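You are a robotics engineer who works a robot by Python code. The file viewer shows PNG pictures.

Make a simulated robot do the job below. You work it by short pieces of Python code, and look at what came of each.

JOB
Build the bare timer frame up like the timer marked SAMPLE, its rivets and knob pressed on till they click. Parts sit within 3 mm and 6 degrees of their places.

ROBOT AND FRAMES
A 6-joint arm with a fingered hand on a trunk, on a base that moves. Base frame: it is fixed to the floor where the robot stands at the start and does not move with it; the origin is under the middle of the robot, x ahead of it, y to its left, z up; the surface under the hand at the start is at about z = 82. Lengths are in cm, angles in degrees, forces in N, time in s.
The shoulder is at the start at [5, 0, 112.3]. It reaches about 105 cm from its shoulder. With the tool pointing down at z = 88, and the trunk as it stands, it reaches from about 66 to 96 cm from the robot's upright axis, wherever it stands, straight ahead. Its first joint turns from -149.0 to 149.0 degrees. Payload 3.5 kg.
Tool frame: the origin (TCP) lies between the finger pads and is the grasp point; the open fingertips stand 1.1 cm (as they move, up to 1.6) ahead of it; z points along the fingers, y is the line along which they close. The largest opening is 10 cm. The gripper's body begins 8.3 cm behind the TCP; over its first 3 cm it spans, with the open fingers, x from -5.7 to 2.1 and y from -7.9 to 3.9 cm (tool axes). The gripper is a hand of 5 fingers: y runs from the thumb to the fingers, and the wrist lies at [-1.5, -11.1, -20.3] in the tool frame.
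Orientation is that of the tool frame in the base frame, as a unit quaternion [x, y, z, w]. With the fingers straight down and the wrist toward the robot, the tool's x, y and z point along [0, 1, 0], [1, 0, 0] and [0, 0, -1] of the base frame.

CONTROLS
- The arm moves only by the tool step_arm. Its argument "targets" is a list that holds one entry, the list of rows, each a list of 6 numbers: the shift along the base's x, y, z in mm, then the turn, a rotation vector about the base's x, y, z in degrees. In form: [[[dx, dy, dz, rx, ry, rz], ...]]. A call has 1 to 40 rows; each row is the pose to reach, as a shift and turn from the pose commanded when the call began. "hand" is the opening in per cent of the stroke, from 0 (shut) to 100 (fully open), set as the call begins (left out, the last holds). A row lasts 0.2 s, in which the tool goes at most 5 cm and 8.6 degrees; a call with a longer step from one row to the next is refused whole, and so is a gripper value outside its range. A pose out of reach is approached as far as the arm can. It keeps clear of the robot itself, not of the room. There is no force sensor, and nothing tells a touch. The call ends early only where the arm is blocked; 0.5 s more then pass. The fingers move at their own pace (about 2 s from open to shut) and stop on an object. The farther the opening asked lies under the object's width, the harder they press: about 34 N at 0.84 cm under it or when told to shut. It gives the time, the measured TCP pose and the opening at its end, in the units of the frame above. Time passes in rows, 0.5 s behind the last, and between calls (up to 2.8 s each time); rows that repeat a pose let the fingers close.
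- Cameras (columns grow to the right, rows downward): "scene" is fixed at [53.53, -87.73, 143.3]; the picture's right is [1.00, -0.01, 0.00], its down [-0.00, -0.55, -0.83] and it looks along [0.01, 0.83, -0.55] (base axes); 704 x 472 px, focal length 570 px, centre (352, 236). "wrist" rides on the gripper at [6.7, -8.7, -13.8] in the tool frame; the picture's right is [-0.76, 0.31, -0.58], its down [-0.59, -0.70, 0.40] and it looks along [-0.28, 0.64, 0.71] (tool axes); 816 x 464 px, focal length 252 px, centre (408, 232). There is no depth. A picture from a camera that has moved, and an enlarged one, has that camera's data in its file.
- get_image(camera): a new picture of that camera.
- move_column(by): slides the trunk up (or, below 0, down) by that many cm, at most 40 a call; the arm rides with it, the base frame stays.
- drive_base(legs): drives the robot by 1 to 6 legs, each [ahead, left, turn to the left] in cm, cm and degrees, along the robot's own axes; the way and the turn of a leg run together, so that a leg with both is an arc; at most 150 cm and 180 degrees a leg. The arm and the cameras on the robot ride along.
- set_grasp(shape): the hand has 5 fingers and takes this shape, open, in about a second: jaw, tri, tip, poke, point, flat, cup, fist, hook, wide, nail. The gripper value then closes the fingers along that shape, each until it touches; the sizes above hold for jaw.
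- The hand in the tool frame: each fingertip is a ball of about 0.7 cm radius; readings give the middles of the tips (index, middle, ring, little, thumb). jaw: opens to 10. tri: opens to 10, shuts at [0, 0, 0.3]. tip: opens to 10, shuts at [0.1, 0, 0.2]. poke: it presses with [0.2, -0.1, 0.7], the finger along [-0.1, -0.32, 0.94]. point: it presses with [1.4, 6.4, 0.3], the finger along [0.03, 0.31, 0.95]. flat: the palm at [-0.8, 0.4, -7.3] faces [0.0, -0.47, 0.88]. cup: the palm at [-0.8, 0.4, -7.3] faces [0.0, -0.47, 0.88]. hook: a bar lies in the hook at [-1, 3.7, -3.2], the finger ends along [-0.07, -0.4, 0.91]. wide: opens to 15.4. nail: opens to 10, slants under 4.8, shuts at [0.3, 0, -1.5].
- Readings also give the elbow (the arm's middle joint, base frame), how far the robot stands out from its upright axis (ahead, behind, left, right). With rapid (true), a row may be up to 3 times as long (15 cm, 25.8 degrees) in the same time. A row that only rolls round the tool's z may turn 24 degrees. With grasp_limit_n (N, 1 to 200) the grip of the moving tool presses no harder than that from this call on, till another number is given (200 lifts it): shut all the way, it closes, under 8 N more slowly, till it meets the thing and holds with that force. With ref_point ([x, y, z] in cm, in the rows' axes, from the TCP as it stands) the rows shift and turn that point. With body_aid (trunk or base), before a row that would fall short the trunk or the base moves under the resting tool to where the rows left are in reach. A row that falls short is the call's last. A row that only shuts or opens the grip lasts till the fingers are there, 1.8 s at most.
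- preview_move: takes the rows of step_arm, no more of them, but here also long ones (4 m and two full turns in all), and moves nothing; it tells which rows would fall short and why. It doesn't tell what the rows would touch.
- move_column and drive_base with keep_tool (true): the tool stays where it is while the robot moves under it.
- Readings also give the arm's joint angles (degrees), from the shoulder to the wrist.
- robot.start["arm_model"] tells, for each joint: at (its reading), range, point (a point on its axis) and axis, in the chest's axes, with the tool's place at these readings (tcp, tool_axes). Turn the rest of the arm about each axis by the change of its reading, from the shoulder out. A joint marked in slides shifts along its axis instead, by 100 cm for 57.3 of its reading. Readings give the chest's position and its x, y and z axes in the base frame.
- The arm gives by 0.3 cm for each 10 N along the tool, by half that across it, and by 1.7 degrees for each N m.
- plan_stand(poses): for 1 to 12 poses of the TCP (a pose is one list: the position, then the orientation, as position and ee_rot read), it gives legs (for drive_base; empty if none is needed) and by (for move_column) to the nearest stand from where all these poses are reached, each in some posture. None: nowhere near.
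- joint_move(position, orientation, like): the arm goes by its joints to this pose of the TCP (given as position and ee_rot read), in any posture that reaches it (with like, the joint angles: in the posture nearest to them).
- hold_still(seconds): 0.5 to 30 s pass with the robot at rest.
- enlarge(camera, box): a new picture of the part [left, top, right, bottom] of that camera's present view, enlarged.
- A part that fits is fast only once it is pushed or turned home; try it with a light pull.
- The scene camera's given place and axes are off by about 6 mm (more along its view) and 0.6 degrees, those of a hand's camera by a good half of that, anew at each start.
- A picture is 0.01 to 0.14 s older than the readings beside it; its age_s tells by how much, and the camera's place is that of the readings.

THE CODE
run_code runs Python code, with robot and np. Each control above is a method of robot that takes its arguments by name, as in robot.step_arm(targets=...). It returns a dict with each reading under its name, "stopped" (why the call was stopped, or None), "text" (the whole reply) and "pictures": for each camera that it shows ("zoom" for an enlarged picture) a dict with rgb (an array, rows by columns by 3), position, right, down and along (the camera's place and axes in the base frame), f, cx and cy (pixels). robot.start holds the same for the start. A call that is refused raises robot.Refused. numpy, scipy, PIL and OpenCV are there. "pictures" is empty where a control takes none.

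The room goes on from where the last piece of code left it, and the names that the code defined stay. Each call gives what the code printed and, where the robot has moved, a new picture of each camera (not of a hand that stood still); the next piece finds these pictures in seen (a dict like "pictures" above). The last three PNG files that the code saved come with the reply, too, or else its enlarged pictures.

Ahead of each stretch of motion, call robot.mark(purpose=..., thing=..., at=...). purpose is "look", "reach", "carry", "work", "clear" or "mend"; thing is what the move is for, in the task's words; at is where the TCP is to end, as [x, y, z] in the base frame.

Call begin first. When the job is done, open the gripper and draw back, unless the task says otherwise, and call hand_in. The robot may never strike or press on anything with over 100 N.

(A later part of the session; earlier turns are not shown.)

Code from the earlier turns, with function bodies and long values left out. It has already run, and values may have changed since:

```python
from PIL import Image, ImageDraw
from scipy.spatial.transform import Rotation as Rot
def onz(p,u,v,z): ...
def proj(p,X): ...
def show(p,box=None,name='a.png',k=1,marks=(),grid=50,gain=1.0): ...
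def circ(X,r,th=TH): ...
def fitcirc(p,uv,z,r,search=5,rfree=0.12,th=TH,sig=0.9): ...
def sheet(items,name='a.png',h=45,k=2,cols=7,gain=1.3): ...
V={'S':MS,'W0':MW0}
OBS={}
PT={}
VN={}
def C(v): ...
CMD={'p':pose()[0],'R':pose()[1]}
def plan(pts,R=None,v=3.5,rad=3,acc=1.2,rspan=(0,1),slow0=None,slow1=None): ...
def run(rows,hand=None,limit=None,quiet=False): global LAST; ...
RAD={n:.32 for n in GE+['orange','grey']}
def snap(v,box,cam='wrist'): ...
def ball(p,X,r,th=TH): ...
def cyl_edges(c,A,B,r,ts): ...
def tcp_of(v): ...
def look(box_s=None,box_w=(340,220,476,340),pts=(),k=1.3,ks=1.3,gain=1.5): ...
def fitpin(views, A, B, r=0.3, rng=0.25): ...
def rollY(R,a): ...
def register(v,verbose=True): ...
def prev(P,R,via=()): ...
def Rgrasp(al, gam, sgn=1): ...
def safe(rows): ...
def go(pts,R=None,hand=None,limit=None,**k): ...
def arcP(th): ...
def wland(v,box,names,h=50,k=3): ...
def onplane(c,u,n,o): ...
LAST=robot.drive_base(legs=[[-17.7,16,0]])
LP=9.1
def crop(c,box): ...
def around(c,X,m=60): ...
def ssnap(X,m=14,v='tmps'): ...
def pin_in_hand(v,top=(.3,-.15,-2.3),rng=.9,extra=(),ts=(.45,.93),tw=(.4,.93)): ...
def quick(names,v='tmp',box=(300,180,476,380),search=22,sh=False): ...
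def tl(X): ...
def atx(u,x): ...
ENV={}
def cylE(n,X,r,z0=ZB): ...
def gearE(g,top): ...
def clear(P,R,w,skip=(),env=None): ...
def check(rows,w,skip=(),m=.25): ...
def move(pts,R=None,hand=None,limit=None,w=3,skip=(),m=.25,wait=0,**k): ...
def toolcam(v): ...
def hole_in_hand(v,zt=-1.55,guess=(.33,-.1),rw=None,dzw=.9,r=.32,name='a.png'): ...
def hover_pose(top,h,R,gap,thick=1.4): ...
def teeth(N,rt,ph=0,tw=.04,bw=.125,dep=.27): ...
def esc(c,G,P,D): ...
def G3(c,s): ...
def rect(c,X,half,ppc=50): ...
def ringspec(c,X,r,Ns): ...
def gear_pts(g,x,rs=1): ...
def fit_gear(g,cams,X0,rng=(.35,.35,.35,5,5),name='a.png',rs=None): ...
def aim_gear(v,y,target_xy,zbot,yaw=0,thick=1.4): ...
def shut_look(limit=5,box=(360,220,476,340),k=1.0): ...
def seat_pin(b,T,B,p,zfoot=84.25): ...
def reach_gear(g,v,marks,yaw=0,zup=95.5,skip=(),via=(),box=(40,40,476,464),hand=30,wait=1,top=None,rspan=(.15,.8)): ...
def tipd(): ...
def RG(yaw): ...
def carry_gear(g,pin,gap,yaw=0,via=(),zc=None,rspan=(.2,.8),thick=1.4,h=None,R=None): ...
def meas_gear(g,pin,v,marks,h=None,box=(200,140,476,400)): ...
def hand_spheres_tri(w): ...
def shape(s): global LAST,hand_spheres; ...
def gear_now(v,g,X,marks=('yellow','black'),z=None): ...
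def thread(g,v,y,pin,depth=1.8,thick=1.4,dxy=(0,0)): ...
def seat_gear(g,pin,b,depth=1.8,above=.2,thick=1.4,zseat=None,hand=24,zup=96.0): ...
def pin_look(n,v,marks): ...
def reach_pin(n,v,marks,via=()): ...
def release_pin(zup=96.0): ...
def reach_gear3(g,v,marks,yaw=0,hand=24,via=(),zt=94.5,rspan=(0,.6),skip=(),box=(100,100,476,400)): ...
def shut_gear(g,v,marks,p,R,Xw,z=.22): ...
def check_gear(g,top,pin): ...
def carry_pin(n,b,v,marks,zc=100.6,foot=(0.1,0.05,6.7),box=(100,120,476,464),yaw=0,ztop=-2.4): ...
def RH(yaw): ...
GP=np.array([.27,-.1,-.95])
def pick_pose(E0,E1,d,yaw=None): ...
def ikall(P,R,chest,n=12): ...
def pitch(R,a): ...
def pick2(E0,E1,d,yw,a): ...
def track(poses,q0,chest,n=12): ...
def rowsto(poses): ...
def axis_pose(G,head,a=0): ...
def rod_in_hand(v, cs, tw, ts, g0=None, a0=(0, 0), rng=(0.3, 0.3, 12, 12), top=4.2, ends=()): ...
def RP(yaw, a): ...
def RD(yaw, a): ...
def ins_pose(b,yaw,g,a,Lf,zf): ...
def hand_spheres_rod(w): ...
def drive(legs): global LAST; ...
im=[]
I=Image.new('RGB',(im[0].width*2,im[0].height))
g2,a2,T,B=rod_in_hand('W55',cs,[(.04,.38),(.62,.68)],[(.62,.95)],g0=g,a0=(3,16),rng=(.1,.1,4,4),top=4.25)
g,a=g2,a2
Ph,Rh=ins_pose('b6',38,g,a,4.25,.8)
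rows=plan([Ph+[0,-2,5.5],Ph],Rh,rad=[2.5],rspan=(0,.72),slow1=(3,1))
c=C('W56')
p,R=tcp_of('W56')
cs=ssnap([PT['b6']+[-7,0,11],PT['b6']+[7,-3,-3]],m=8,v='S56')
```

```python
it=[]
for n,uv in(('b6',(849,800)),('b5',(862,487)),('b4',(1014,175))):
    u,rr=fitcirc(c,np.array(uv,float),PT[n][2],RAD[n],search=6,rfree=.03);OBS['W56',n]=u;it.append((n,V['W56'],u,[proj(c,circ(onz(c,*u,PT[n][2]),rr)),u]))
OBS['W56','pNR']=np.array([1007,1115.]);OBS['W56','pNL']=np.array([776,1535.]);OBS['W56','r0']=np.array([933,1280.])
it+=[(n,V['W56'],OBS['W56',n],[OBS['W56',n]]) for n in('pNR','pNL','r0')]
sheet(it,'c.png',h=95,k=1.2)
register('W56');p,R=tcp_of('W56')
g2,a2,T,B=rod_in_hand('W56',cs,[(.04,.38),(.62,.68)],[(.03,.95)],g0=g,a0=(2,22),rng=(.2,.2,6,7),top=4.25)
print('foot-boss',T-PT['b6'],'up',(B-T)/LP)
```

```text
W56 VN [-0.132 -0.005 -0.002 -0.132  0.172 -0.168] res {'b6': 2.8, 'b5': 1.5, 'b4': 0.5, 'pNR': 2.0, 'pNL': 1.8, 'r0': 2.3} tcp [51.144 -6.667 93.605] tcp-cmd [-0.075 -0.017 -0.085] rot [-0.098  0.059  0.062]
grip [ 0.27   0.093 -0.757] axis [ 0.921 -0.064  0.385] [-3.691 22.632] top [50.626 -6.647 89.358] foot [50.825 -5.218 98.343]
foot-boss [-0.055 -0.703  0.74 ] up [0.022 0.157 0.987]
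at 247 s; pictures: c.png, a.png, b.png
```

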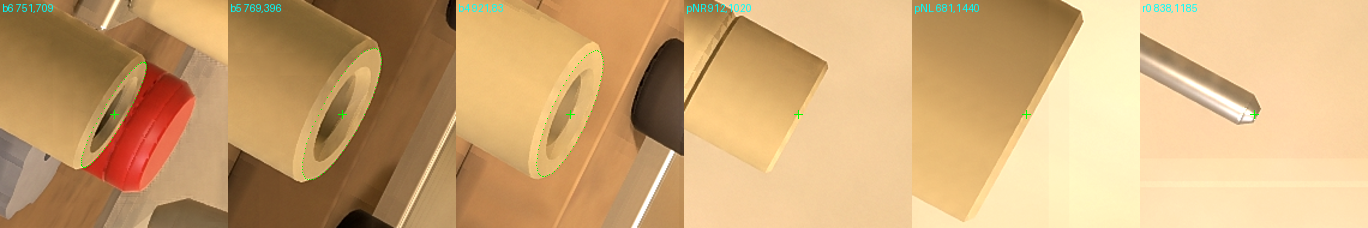

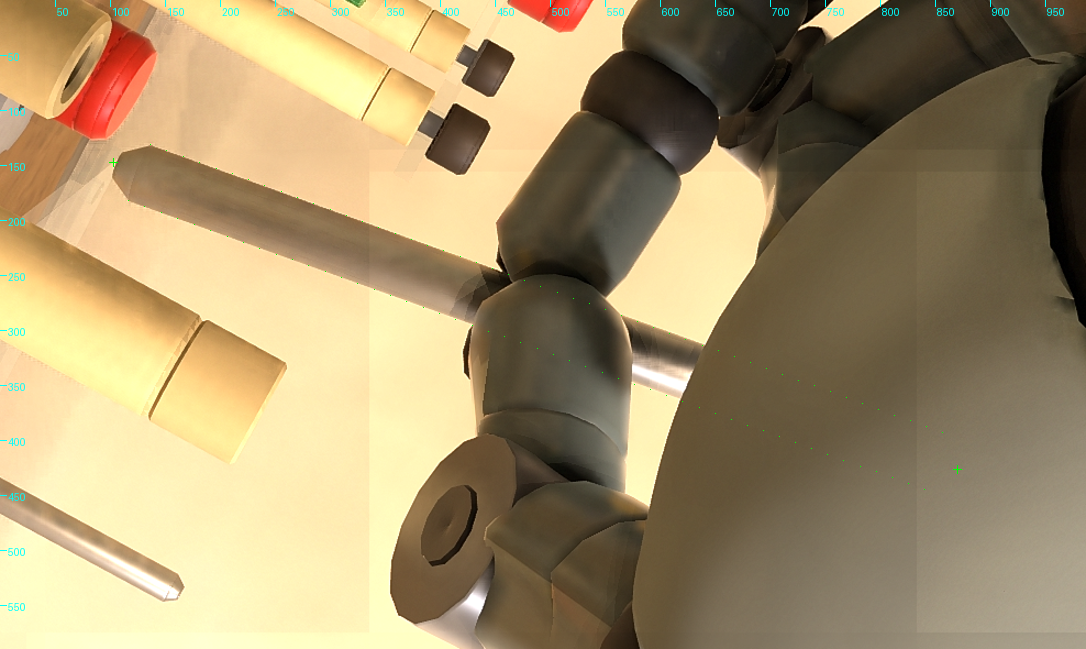

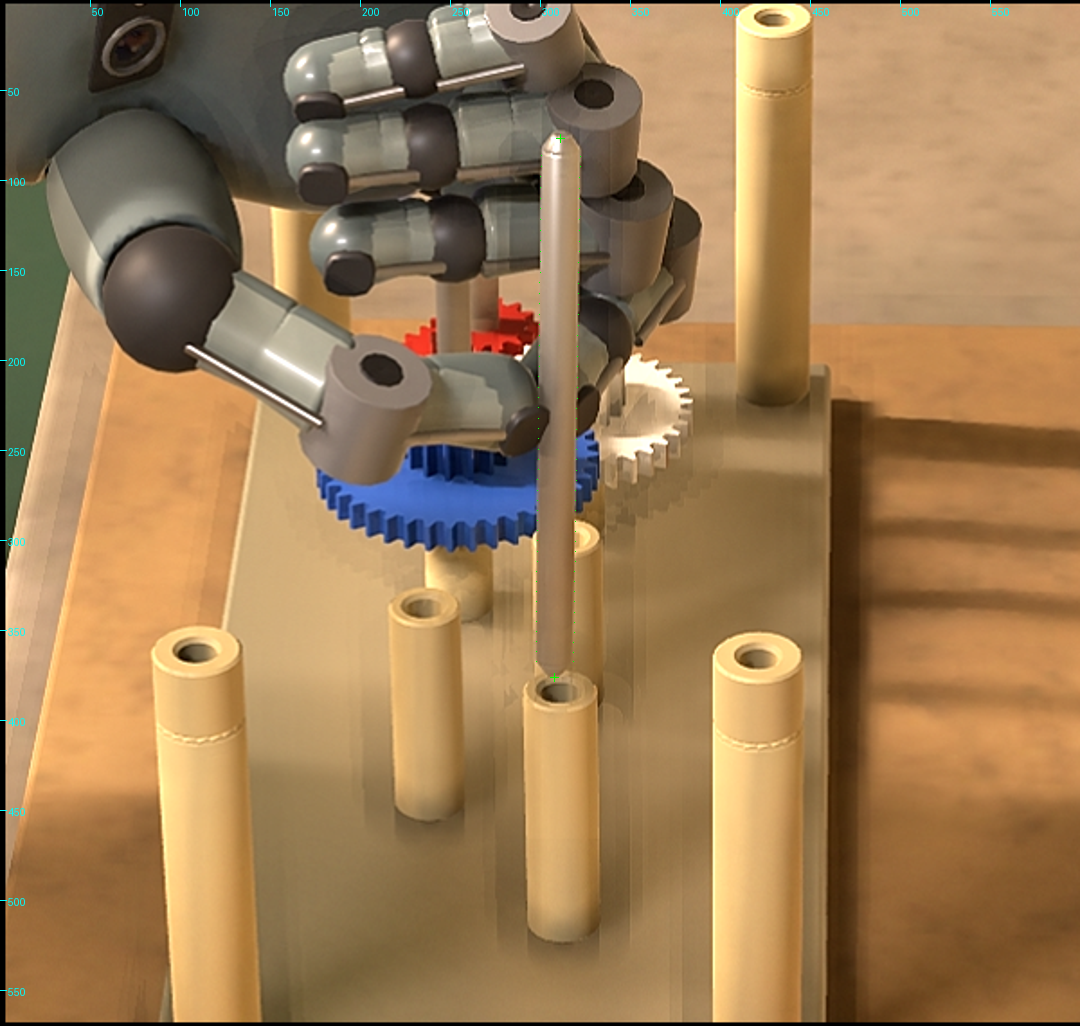

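```python
def upright(p,R,g,a,b,Lf,zf,lead=np.zeros(3)):
    w=R@a+lead;w/=np.linalg.norm(w);k=np.cross(w,[0,0,-1.]);s=np.linalg.norm(k)
    Rn=Rot.from_rotvec(k/max(s,1e-9)*np.arctan2(s,-w[2])).as_matrix()@R
    return PT[b]+[0,0,zf+Lf]-Rn@g,Rn
def reg_side(v,names,manual=()):
    for k in [k for k in OBS if k[0]==v]: del OBS[k]
    c=C(v)
    for n in names:
        u,rr=fitcirc(c,proj(c,PT[n]),PT[n][2],RAD[n],search=22,rfree=.03);OBS[v,n]=u
    register(v);return tcp_of(v)
g,a=g2,a2;HELD=(g,a,4.25);CMD['p'],CMD['R']=p.copy(),R.copy()
P1,R1=upright(p,R,g,a,'b6',4.25,.33,lead=np.array([0,-.02,0]))
print([(d,clear(P1-[0,0,.33+d],R1,1.2,skip=('b6',))) for d in(1,1.5,2,2.5,3)])
robot.mark(purpose='carry',thing='pin into the last boss',at=P1.round(2).tolist())
rv=np.degrees(Rot.from_matrix(R1@R.T).as_rotvec());rows=np.array([np.r_[(P1-p)*10*f,rv*f] for f in(.3,.75,1)])
safe(rows);run(rows)
snap('W57',[280,100,480,330]);VN['W57']=VN['W56'].copy();p,R=reg_side('W57',['b6','b5','b4'])
cs=ssnap([PT['b6']+[-7,0,11],PT['b6']+[7,-3,-3]],m=8,v='S57')
g2,a2,T,B=rod_in_hand('W57',cs,[(.04,.38),(.62,.68)],[(.03,.95)],g0=g,a0=(-4,23.5),rng=(.2,.2,4,4),top=4.25)
print('foot-boss',T-PT['b6'],'up',(B-T)/LP)
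```

```text
[(1, (1.39, 'pNL', 'thumb')), (1.5, (1.26, 'pNL', 'thumb')), (2, (1.21, 'pNL', 'thumb')), (2.5, (1.2, 'pNL', 'thumb')), (3, (1.2, 'pNL', 'thumb'))]
t 247.7 rows 3 pos [51.23 -6.61 93.32] err [0.124 0.021 0.184] rot err [-0.054 -0.099  0.03 ] w 0.04 tips [0.45, 0.52, -1.71] [-0.71, -1.65, -4.59] [0.32, -0.82, -1.68] stop None
W57 VN [ 0.037 -0.011 -0.008  0.012  0.028 -0.033] res {'b6': 0.5, 'b5': 1.2, 'b4': 1.9} tcp [51.275 -6.628 93.163] tcp-cmd [0.169 0.003 0.027] rot [-0.005 -0.106 -0.064]
grip [ 0.27   0.028 -0.889] axis [ 0.916 -0.066  0.396] [-3.766 23.329] top [50.758 -5.849 89.022] foot [50.682 -5.933 98.121]
foot-boss [0.076 0.095 0.403] up [-0.008 -0.009  1.   ]
at 248 s; pictures: scene, wrist, a.png, b.png
```

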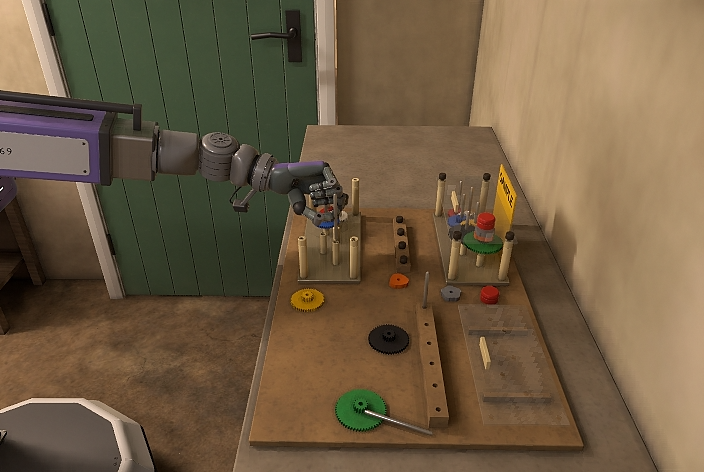

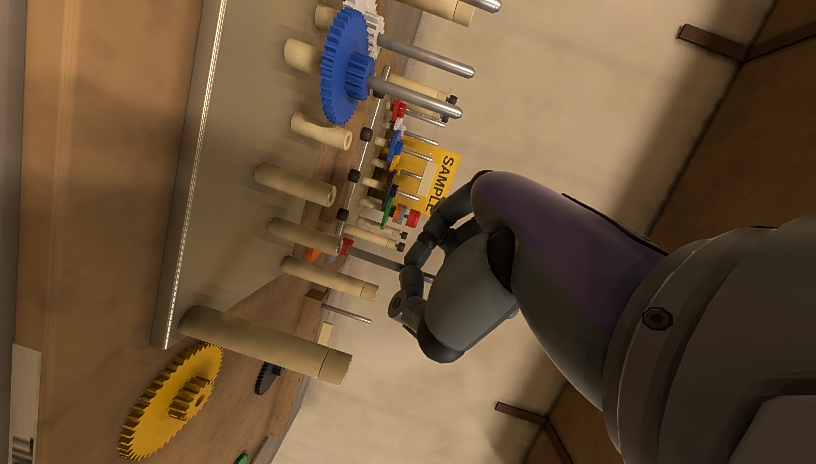

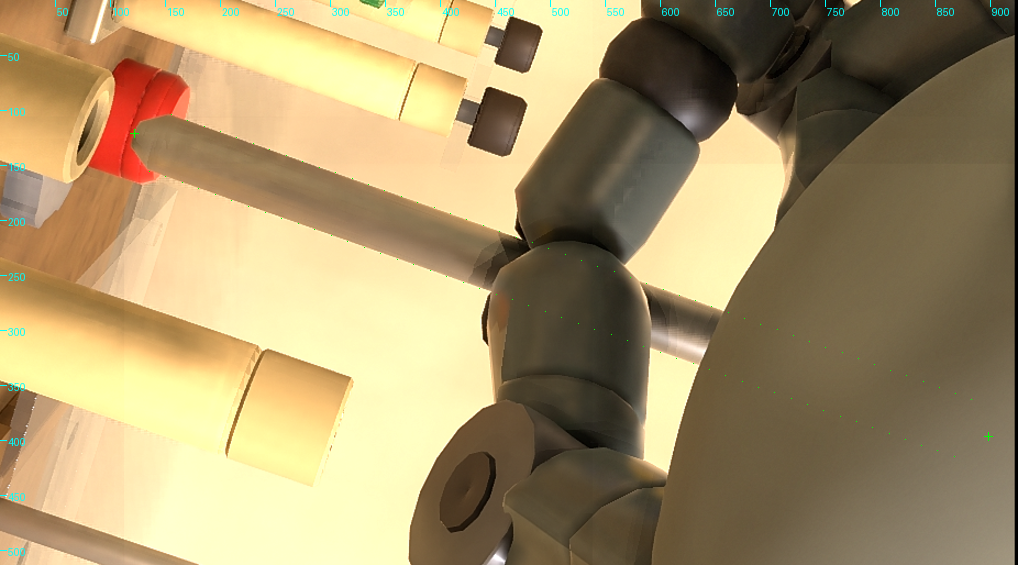

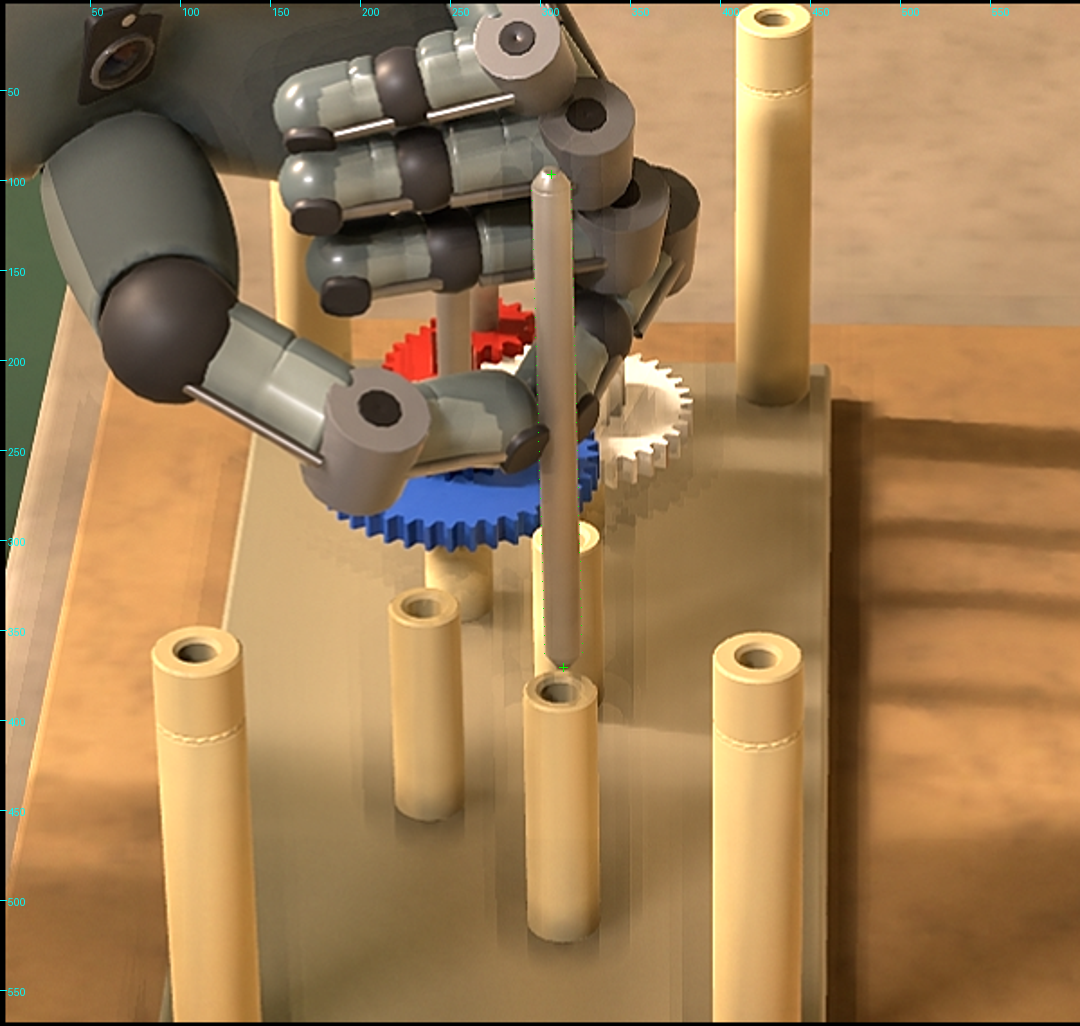

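```python
g,a=g2,a2;HELD=(g,a,4.25);CMD['p'],CMD['R']=p.copy(),R.copy()
d=np.array([-.06,-.07,0]);P2=p+d-[0,0,3.0]
robot.mark(purpose='carry',thing='pin into the last boss',at=P2.round(2).tolist())
move([p+d-[0,0,.2],P2],rad=[.1],v=.55,w=.5,skip=('b6',),slow0=(.9,.35));print(tipd())
cs=ssnap([PT['b6']+[-7,0,11],PT['b6']+[7,-3,-3]],m=8,v='S58');show(cs,None,'b.png',k=1.5,gain=1.4,marks=[proj(cs,PT['b6']+[0,0,LP-2.6])])
snap('tmp',[320,190,480,330]);show(V['tmp'],None,'a.png',k=1,gain=1.4)
```

```text
clearance (1.39, 'pNL', 'thumb', [51.2, -6.7, 90.2])
t 249.5 rows 7 pos [51.16 -6.71 90.29] err [-0.055 -0.012  0.127] rot err [-0.107  0.031  0.179] w 0.04 tips [0.45, 0.52, -1.71] [-0.71, -1.65, -4.59] [0.29, -0.69, -1.67] stop None
1.2211879462228572
at 250 s; pictures: scene, wrist, b.png, a.png
```

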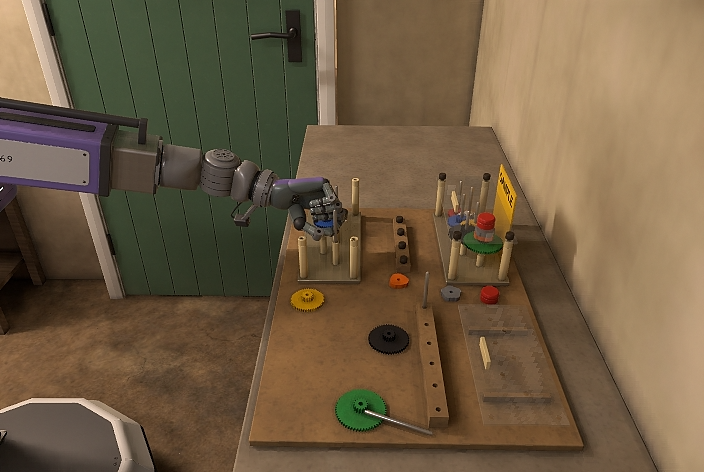

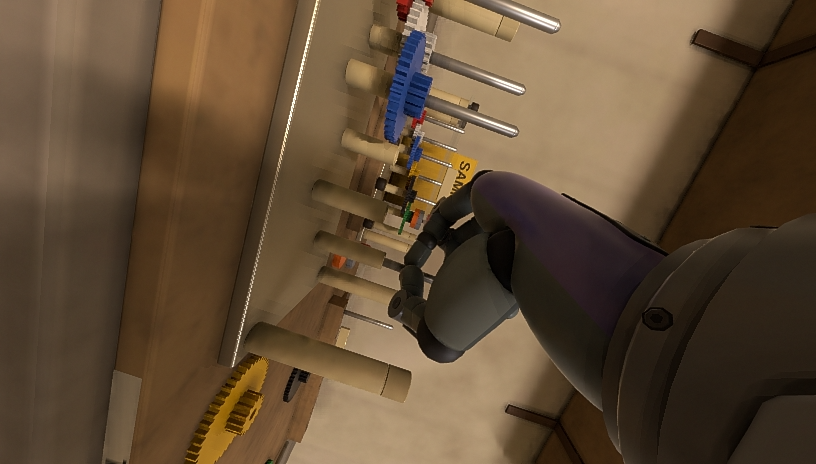

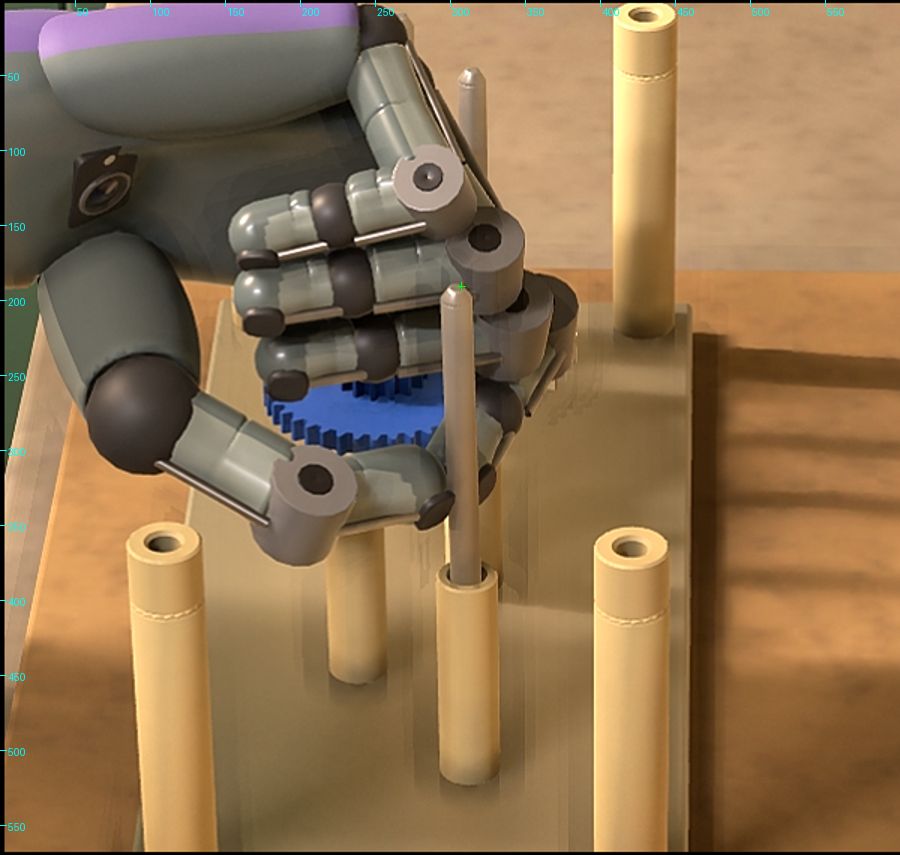

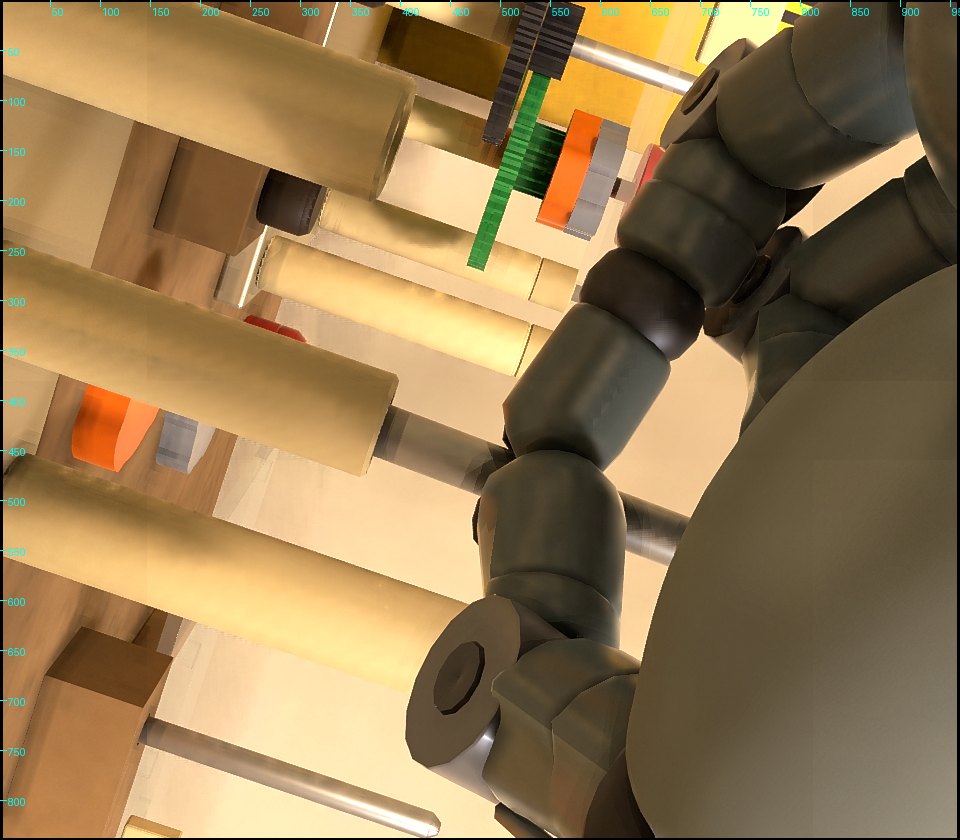

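```python
snap('W58',[300,100,500,330]);p58=tcp_of('W58')
PT['pin6']=np.r_[PT['b6'][:2],93.07];cylE('pin6',PT['pin6'],.3);HELD=None
def axv(ay,az): a_=np.array([1,np.tan(np.radians(ay)),np.tan(np.radians(az))]);return a_/np.linalg.norm(a_)
g0=np.array([.27,0,-.85]);chest=np.array(LAST['chest position'])
YW=(-15,0,15,30,38,45,55,65,75,85,95)
for az in(16,23):
  a0=axv(-2,az)
  for b,extra,Lf in(('b5',[],4.6),('b5',['b4'],4.6),('b5',[],5.6),('b4',[],4.6),('b4',[],7.7),('b4',['b5'],7.7),('b5',['b4'],7.7)):
    env=dict(ENV)
    for e_ in extra: env['pin'+e_[1]]=('c',np.r_[PT[e_][:2],93.07],.3,83.2)
    print(az,b,extra,Lf,[(yw,)+clear(*ins_pose(b,yw,g0,a0,Lf,-1.0),1.5,env=env)[:2] for yw in YW])
a0=axv(-3,20)
for yw in(15,25,35,45,55):
    Rr=RD(yw,a0);P=PT['r0']-[0,0,1.4]-Rr@np.array([.27,-.05,-1.12]);print('r0',yw,clear(P,Rr,1.5,skip=('r0',)),ikall(P,Rr,chest,6))
```

```text
16 b5 [] 4.6 [(-15, -0.93, 'pin2'), (0, -0.15, 'pin2'), (15, -0.07, 'pin3'), (30, -1.03, 'pin3'), (38, -0.88, 'pin3'), (45, -0.59, 'pin3'), (55, -0.32, 'pin3'), (65, 0.02, 'pin3'), (75, 0.82, 'pin3'), (85, 1.39, 'pNL'), (95, 0.78, 'pNL')]
16 b5 ['b4'] 4.6 [(-15, -0.93, 'pin2'), (0, -0.15, 'pin2'), (15, -0.36, 'pin4'), (30, -1.03, 'pin3'), (38, -0.88, 'pin3'), (45, -0.59, 'pin3'), (55, -0.32, 'pin3'), (65, 0.02, 'pin3'), (75, 0.82, 'pin3'), (85, 1.39, 'pNL'), (95, 0.78, 'pNL')]
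16 b5 [] 5.6 [(-15, -0.09, 'pin2'), (0, 0.28, 'pin2'), (15, -0.03, 'pin3'), (30, -0.75, 'pin3'), (38, -0.78, 'pin3'), (45, -0.59, 'pin3'), (55, -0.32, 'pin3'), (65, 0.02, 'pin3'), (75, 0.82, 'pin3'), (85, 1.73, 'pin3'), (95, 1.59, 'pNL')]
16 b4 [] 4.6 [(-15, -1.14, 'pin1'), (0, -0.96, 'pin1'), (15, -1.5, 'pin1'), (30, -0.46, 'pin2'), (38, -0.85, 'pin2'), (45, -1.06, 'pin2'), (55, -0.9, 'pin2'), (65, -0.6, 'pin2'), (75, -0.52, 'pin3'), (85, -0.92, 'pin3'), (95, -0.96, 'pin3')]
16 b4 [] 7.7 [(-15, 1.0, 'pin3'), (0, 1.43, 'pin1'), (15, 1.18, 'pin1'), (30, 0.77, 'pin2'), (38, 0.67, 'pin2'), (45, 0.64, 'pin2'), (55, 0.58, 'pin2'), (65, 0.59, 'pin2'), (75, 0.91, 'pin3'), (85, 0.62, 'pin3'), (95, 0.56, 'pin3')]
16 b4 ['b5'] 7.7 [(-15, 1.0, 'pin3'), (0, 1.43, 'pin1'), (15, 1.18, 'pin1'), (30, 0.77, 'pin2'), (38, 0.67, 'pin2'), (45, 0.64, 'pin2'), (55, 0.55, 'pin5'), (65, 0.47, 'pin5'), (75, 0.51, 'pin5'), (85, 0.62, 'pin3'), (95, 0.56, 'pin3')]
16 b5 ['b4'] 7.7 [(-15, 1.04, 'pFL'), (0, 1.66, 'pin4'), (15, 1.25, 'pin4'), (30, 1.21, 'pin4'), (38, 1.29, 'pin4'), (45, 1.3, 'pin3'), (55, 1.29, 'pin3'), (65, 1.39, 'pin3'), (75, 1.8, 'pin3'), (85, 2.45, 'pin3'), (95, 2.32, 'pin6')]
23 b5 [] 4.6 [(-15, 0.03, 'pin2'), (0, 0.09, 'pin3'), (15, -0.14, 'pin3'), (30, -1.09, 'pin3'), (38, -0.82, 'pin3'), (45, -0.54, 'pin3'), (55, -0.29, 'pin3'), (65, 0.01, 'pin3'), (75, 0.78, 'pin3'), (85, 1.56, 'pNL'), (95, 1.14, 'pNL')]
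23 b5 ['b4'] 4.6 [(-15, 0.03, 'pin2'), (0, 0.09, 'pin3'), (15, -0.32, 'pin4'), (30, -1.09, 'pin3'), (38, -0.82, 'pin3'), (45, -0.54, 'pin3'), (55, -0.29, 'pin3'), (65, 0.01, 'pin3'), (75, 0.78, 'pin3'), (85, 1.56, 'pNL'), (95, 1.14, 'pNL')]
23 b5 [] 5.6 [(-15, 0.94, 'pin2'), (0, 0.88, 'pin3'), (15, 0.36, 'pin3'), (30, -0.15, 'pin3'), (38, -0.25, 'pin3'), (45, -0.26, 'pin3'), (55, -0.2, 'pin3'), (65, 0.05, 'pin3'), (75, 0.8, 'pin3'), (85, 1.69, 'pin3'), (95, 1.56, 'pin6')]
23 b4 [] 4.6 [(-15, -0.23, 'pin1'), (0, -0.6, 'pin1'), (15, -0.86, 'pin1'), (30, -0.53, 'pin2'), (38, -0.92, 'pin2'), (45, -1.14, 'pin2'), (55, -0.87, 'pin2'), (65, -0.62, 'pin2'), (75, -0.35, 'pin3'), (85, -0.65, 'pin3'), (95, -0.9, 'pin3')]
23 b4 [] 7.7 [(-15, 1.1, 'pin3'), (0, 1.62, 'pin3'), (15, 1.87, 'pin2'), (30, 1.34, 'pin2'), (38, 1.18, 'pin2'), (45, 1.06, 'pin2'), (55, 0.92, 'pin2'), (65, 0.89, 'pin2'), (75, 1.09, 'pin3'), (85, 0.82, 'pin3'), (95, 0.74, 'pin3')]
23 b4 ['b5'] 7.7 [(-15, 1.1, 'pin3'), (0, 1.62, 'pin3'), (15, 1.87, 'pin2'), (30, 1.34, 'pin2'), (38, 1.18, 'pin2'), (45, 0.91, 'pin5'), (55, 0.63, 'pin5'), (65, 0.56, 'pin5'), (75, 0.62, 'pin5'), (85, 0.82, 'pin3'), (95, 0.74, 'pin3')]
23 b5 ['b4'] 7.7 [(-15, 1.62, 'pFL'), (0, 1.85, 'pin4'), (15, 1.47, 'pin4'), (30, 1.41, 'pin4'), (38, 1.47, 'pin4'), (45, 1.61, 'pin4'), (55, 1.61, 'pin3'), (65, 1.67, 'pin3'), (75, 2.03, 'pin3'), (85, 2.61, 'pin3'), (95, 2.34, 'pin6')]
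r0 15 (-0.76, 'b6', 'camera') [[-3.0, 79.0, 13.0, -81.0, -38.0, 15.0], [-3.0, 79.0, 13.0, 99.0, 38.0, -165.0]]
r0 25 (0.62, 'pNR', 'camera') [[-1.0, 78.0, 11.0, -82.0, -26.0, 12.0], [-1.0, 78.0, 11.0, 98.0, 26.0, -168.0]]
r0 35 (1.41, 'pNL', 'flange') [[2.0, 78.0, 11.0, -79.0, -14.0, 7.0], [2.0, 78.0, 11.0, 101.0, 14.0, -173.0]]
r0 45 (1.99, 'yellow', 'camera') [[5.0, 78.0, 10.0, -22.0, -2.0, -53.0], [5.0, 78.0, 10.0, 159.0, 2.0, 126.0]]
r0 55 (2.6, 'yellow', 'camera') [[8.0, 78.0, 10.0, -101.0, 12.0, 23.0], [8.0, 78.0, 10.0, 79.0, -12.0, -157.0]]
at 250 s; pictures: 1528_zoom.png, 1529_zoom.png, 1530_zoom.png
```

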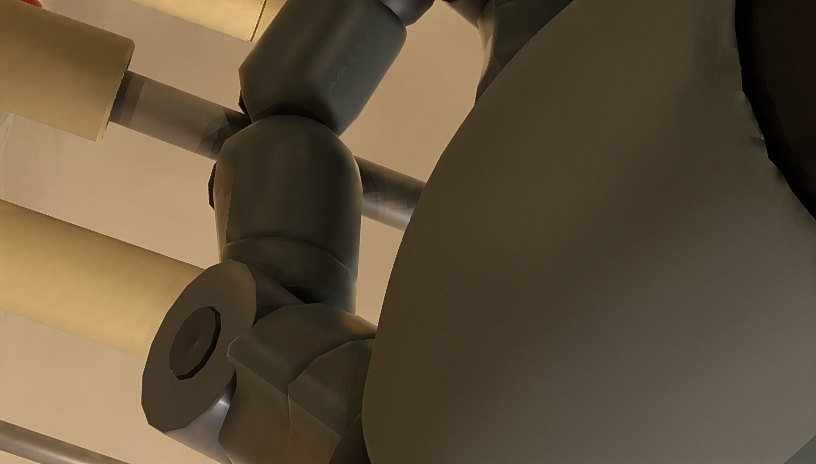

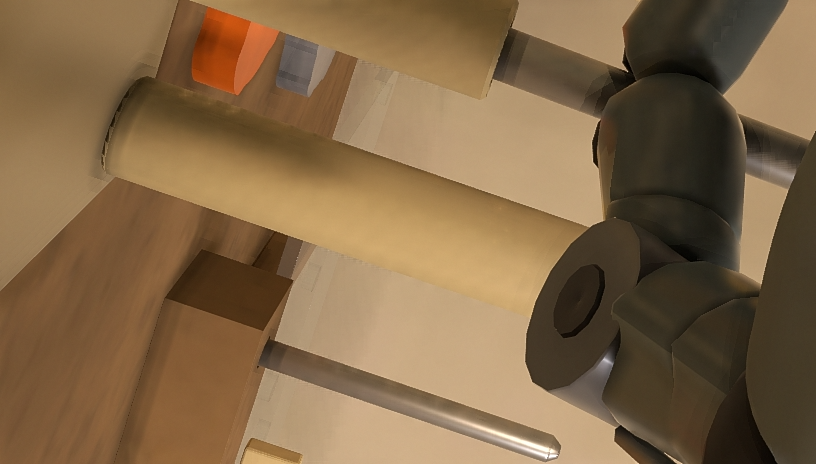

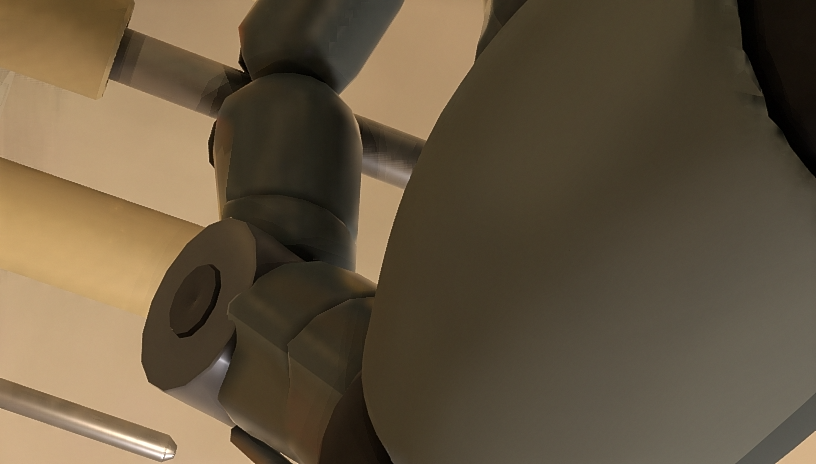

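```python
a0=axv(-3,20);gq=np.array([.27,-.05,-1.13])
Rr=RD(33,a0);Pr=PT['r0']-[0,0,1.45]-Rr@gq;p0=CMD['p'].copy()
robot.mark(purpose='clear',thing='pin',at=np.r_[p0[:2],98.5].round(2).tolist())
rows=plan([np.r_[p0[:2],98.8],np.r_[Pr[:2],98.8],Pr],Rr,rad=[2.5,2.5],rspan=(.2,.8),slow0=(3.5,1.3),slow1=(3,1));check(rows,1.5,('pin6','r0'),.5)
print(clear(p0,CMD['R'],1.6,env={'pin6':ENV['pin6']}),clear(Pr,Rr,1.5,env={'r0':ENV['r0']}))
rows=np.vstack([np.zeros((2,6)),rows]);safe(rows)
robot.mark(purpose='reach',thing='pin in the rack',at=Pr.round(2).tolist())
run(rows,hand=15);print(LAST['joint angles'])
snap('W59',[200,60,520,400]);c=C('W59');p,R=tcp_of('W59')
show(c,None,'a.png',k=.5,gain=1.4,marks=[proj(c,PT[n]) for n in('b6','pNR','orange','grey','black','r0')],grid=200)
cs=ssnap([PT['r0']+[-7,0,5],PT['r0']+[5,-3,-8]],m=8,v='S59');show(cs,None,'b.png',k=1.7,gain=1.4,marks=[proj(cs,PT['r0'])])
c6=ssnap([PT['pin6']+[-3,0,1],PT['b6']+[3,0,-1]],m=8);show(c6,None,'c.png',k=1.5,gain=1.4,marks=[proj(c6,PT['pin6'])])
```

```text
clearance (1.08, 'pNL', 'thumb', [51.2, -6.7, 90.2])
(0.54, 'pin6', 'index') (0.44, 'r0', 'thumb')
t 254.7 rows 18 pos [ 65.44 -20.65  90.84] err [ 0.016 -0.026  0.087] rot err [ 0.179 -0.107 -0.01 ] w 1.45 tips [0.41, 1.52, -1.48] [-0.9, -1.23, -3.16] [0.3, -1.51, -1.57] stop None
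[1.1, 78.3, 0.0, 10.7, -79.9, -16.2, 8.3]
at 255 s; pictures: scene, wrist, a.png, b.png, c.png
```

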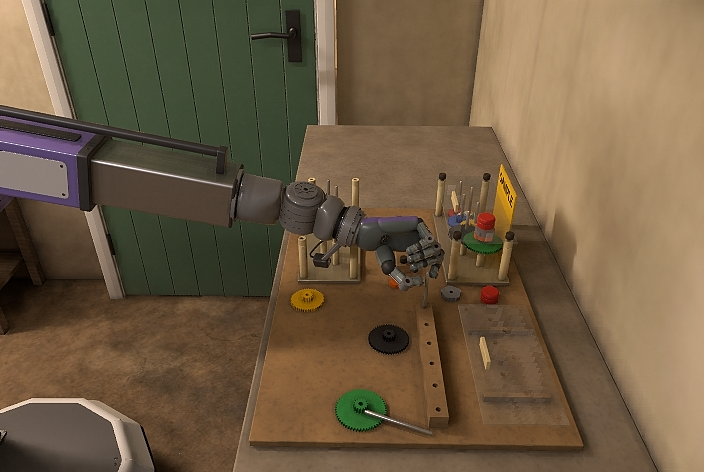

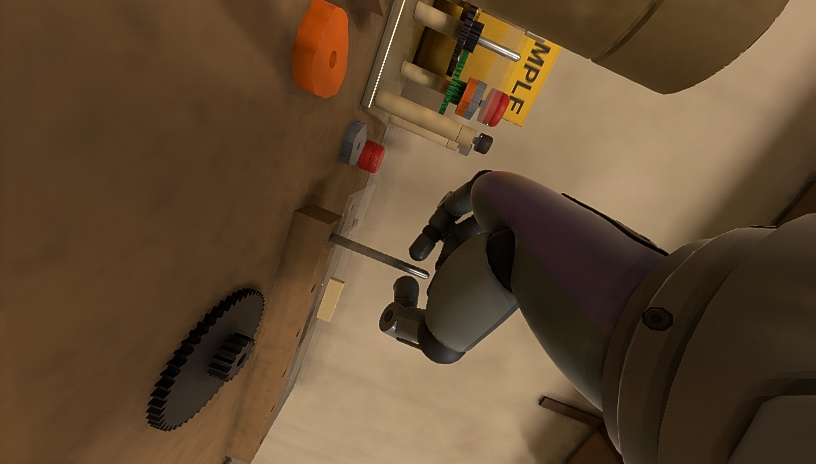

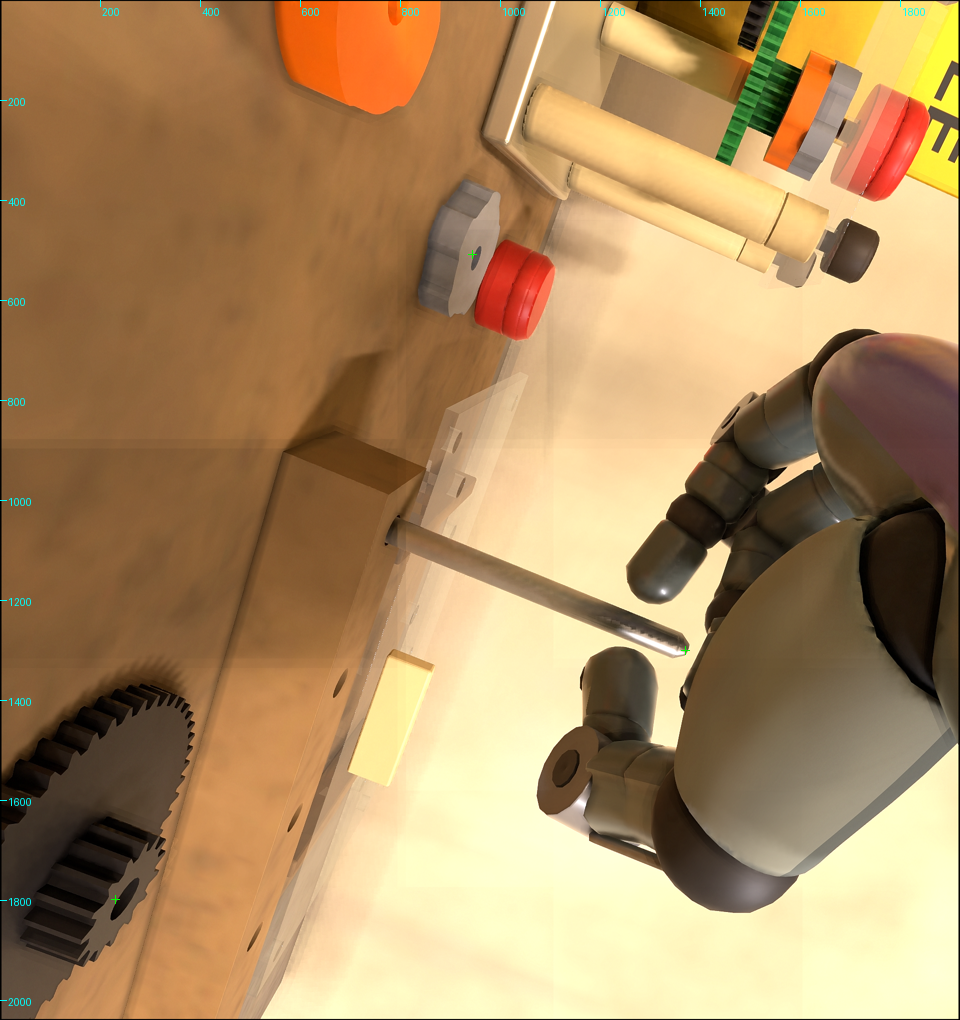

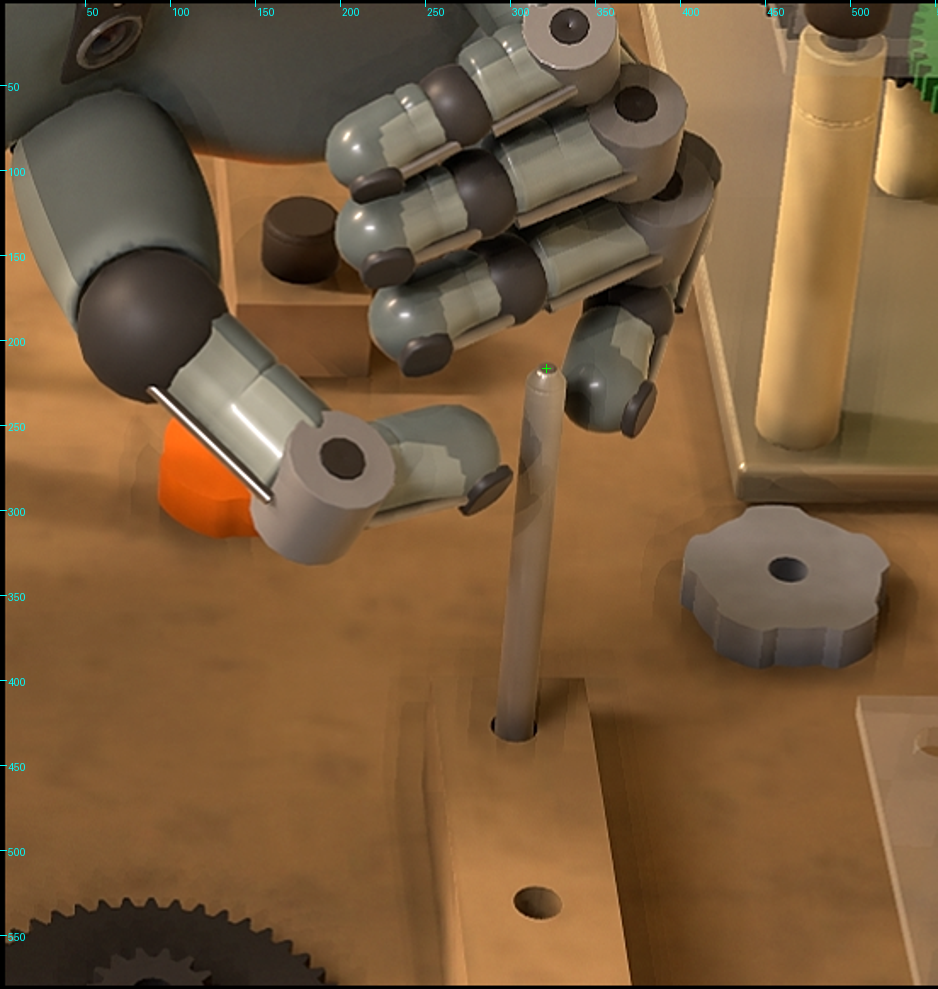

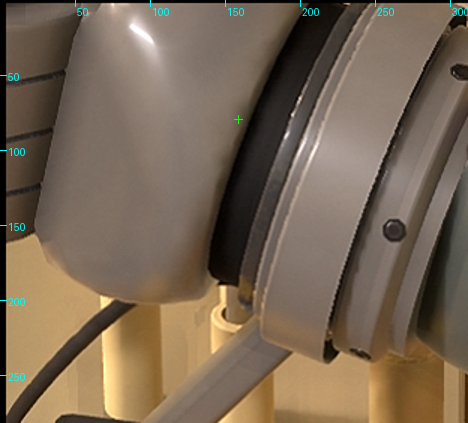

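```python
for n,uv in(('grey',(952,514)),('black',(250,1796))):
    u,rr=fitcirc(c,np.array(uv,float),PT[n][2],RAD[n],search=6,rfree=.03);OBS['W59',n]=u
OBS['W59','r0']=np.array([1373,1301.]);register('W59');p,R=tcp_of('W59');c=C('W59')
T0,B0_=fitpin([(c,np.linspace(.06,.7,30)),(cs,np.linspace(.06,.7,30))],PT['r0'],PT['r0']+[-.3,0,-9.1],rng=.4)
Tt,Bt=R.T@(T0-p),R.T@(B0_-p);ax=(Bt-Tt)/np.linalg.norm(Bt-Tt);gg=Tt+ax*(.27-Tt[0])/ax[0]
print(T0,B0_,'groove',gg,'axis',np.degrees(np.arcsin(ax[1:])),'above grip',np.linalg.norm(gg-Tt))
Tp=p+np.array(LAST['fingertips'])@R.T
u=proj(cs,T0);show(cs,[u[0]-130,u[1]-80,u[0]+110,u[1]+130],'b.png',k=4,gain=1.4,marks=[ball(cs,t,.7) for t in Tp[[0,1,4]]]+list(cyl_edges(cs,T0,B0_,.3,np.linspace(.03,.7,40))),grid=0)
u=proj(c,T0);show(c,[u[0]-330,u[1]-230,u[0]+100,u[1]+180],'a.png',k=2.2,gain=1.6,marks=[ball(c,t,.7) for t in Tp[[0,4]]]+list(cyl_edges(c,T0,B0_,.3,np.linspace(.03,.7,40))),grid=0)
```

```text
W59 VN [ 0.012  0.003 -0.002 -0.124  0.061 -0.076] res {'grey': 1.6, 'black': 1.0, 'r0': 2.2} tcp [ 65.307 -20.677  90.759] tcp-cmd [-0.116 -0.053  0.007] rot [ 0.1   -0.117  0.008]
[ 64.787 -19.671  92.333] [ 64.775 -19.658  83.233] groove [ 0.27   0.115 -1.104] axis [-2.99 19.88] above grip 1.4435179516266174
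at 255 s; pictures: b.png, a.png
```

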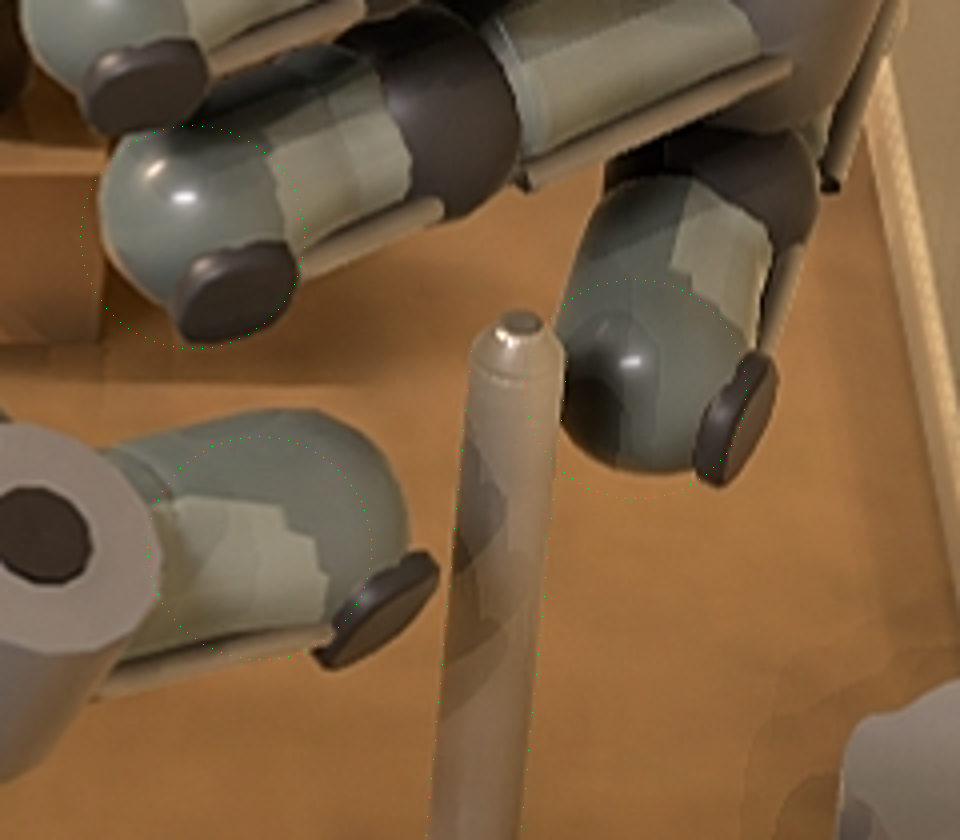

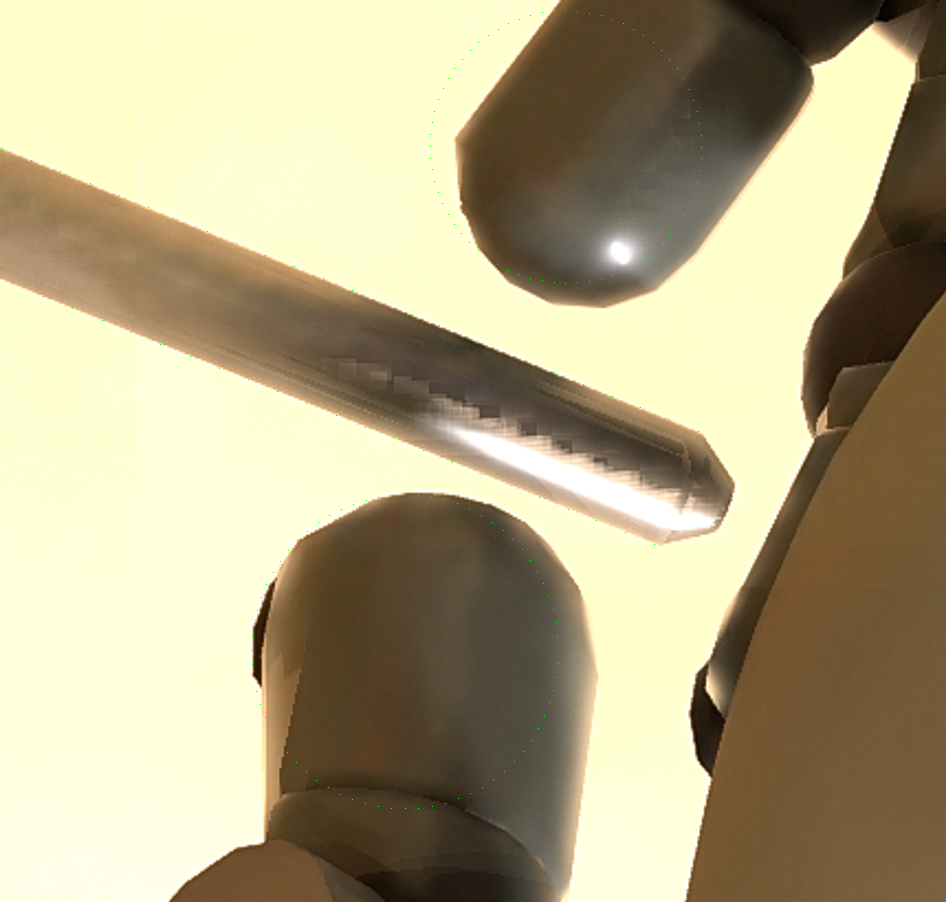

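```python
CMD['p'],CMD['R']=p.copy(),R.copy()
n_=R[:,2]*[1,1,0];n_/=np.linalg.norm(n_);d=(.08*n_+.12*R[:,1]*[1,1,0])*10
run([np.r_[d,0,0,0]]*5,hand=0,limit=5);print(tipd())
cs=ssnap([PT['r0']+[-3,0,2],PT['r0']+[3,-1,-8]],m=8,v='S60');show(cs,None,'b.png',k=2.4,gain=1.4,marks=[proj(cs,T0)])
snap('tmp',[320,190,480,330]);show(V['tmp'],None,'a.png',k=1,gain=1.6)
```

```text
t 256.1 rows 5 pos [ 65.53 -20.62  90.82] err [0.078 0.058 0.061] rot err [ 0.079  0.009 -0.017] w 0.03 tips [0.46, 0.5, -1.67] [-0.79, -1.48, -3.54] [0.23, -0.84, -1.49] stop None
1.3714590770416737
at 256 s; pictures: scene, wrist, b.png, a.png
```

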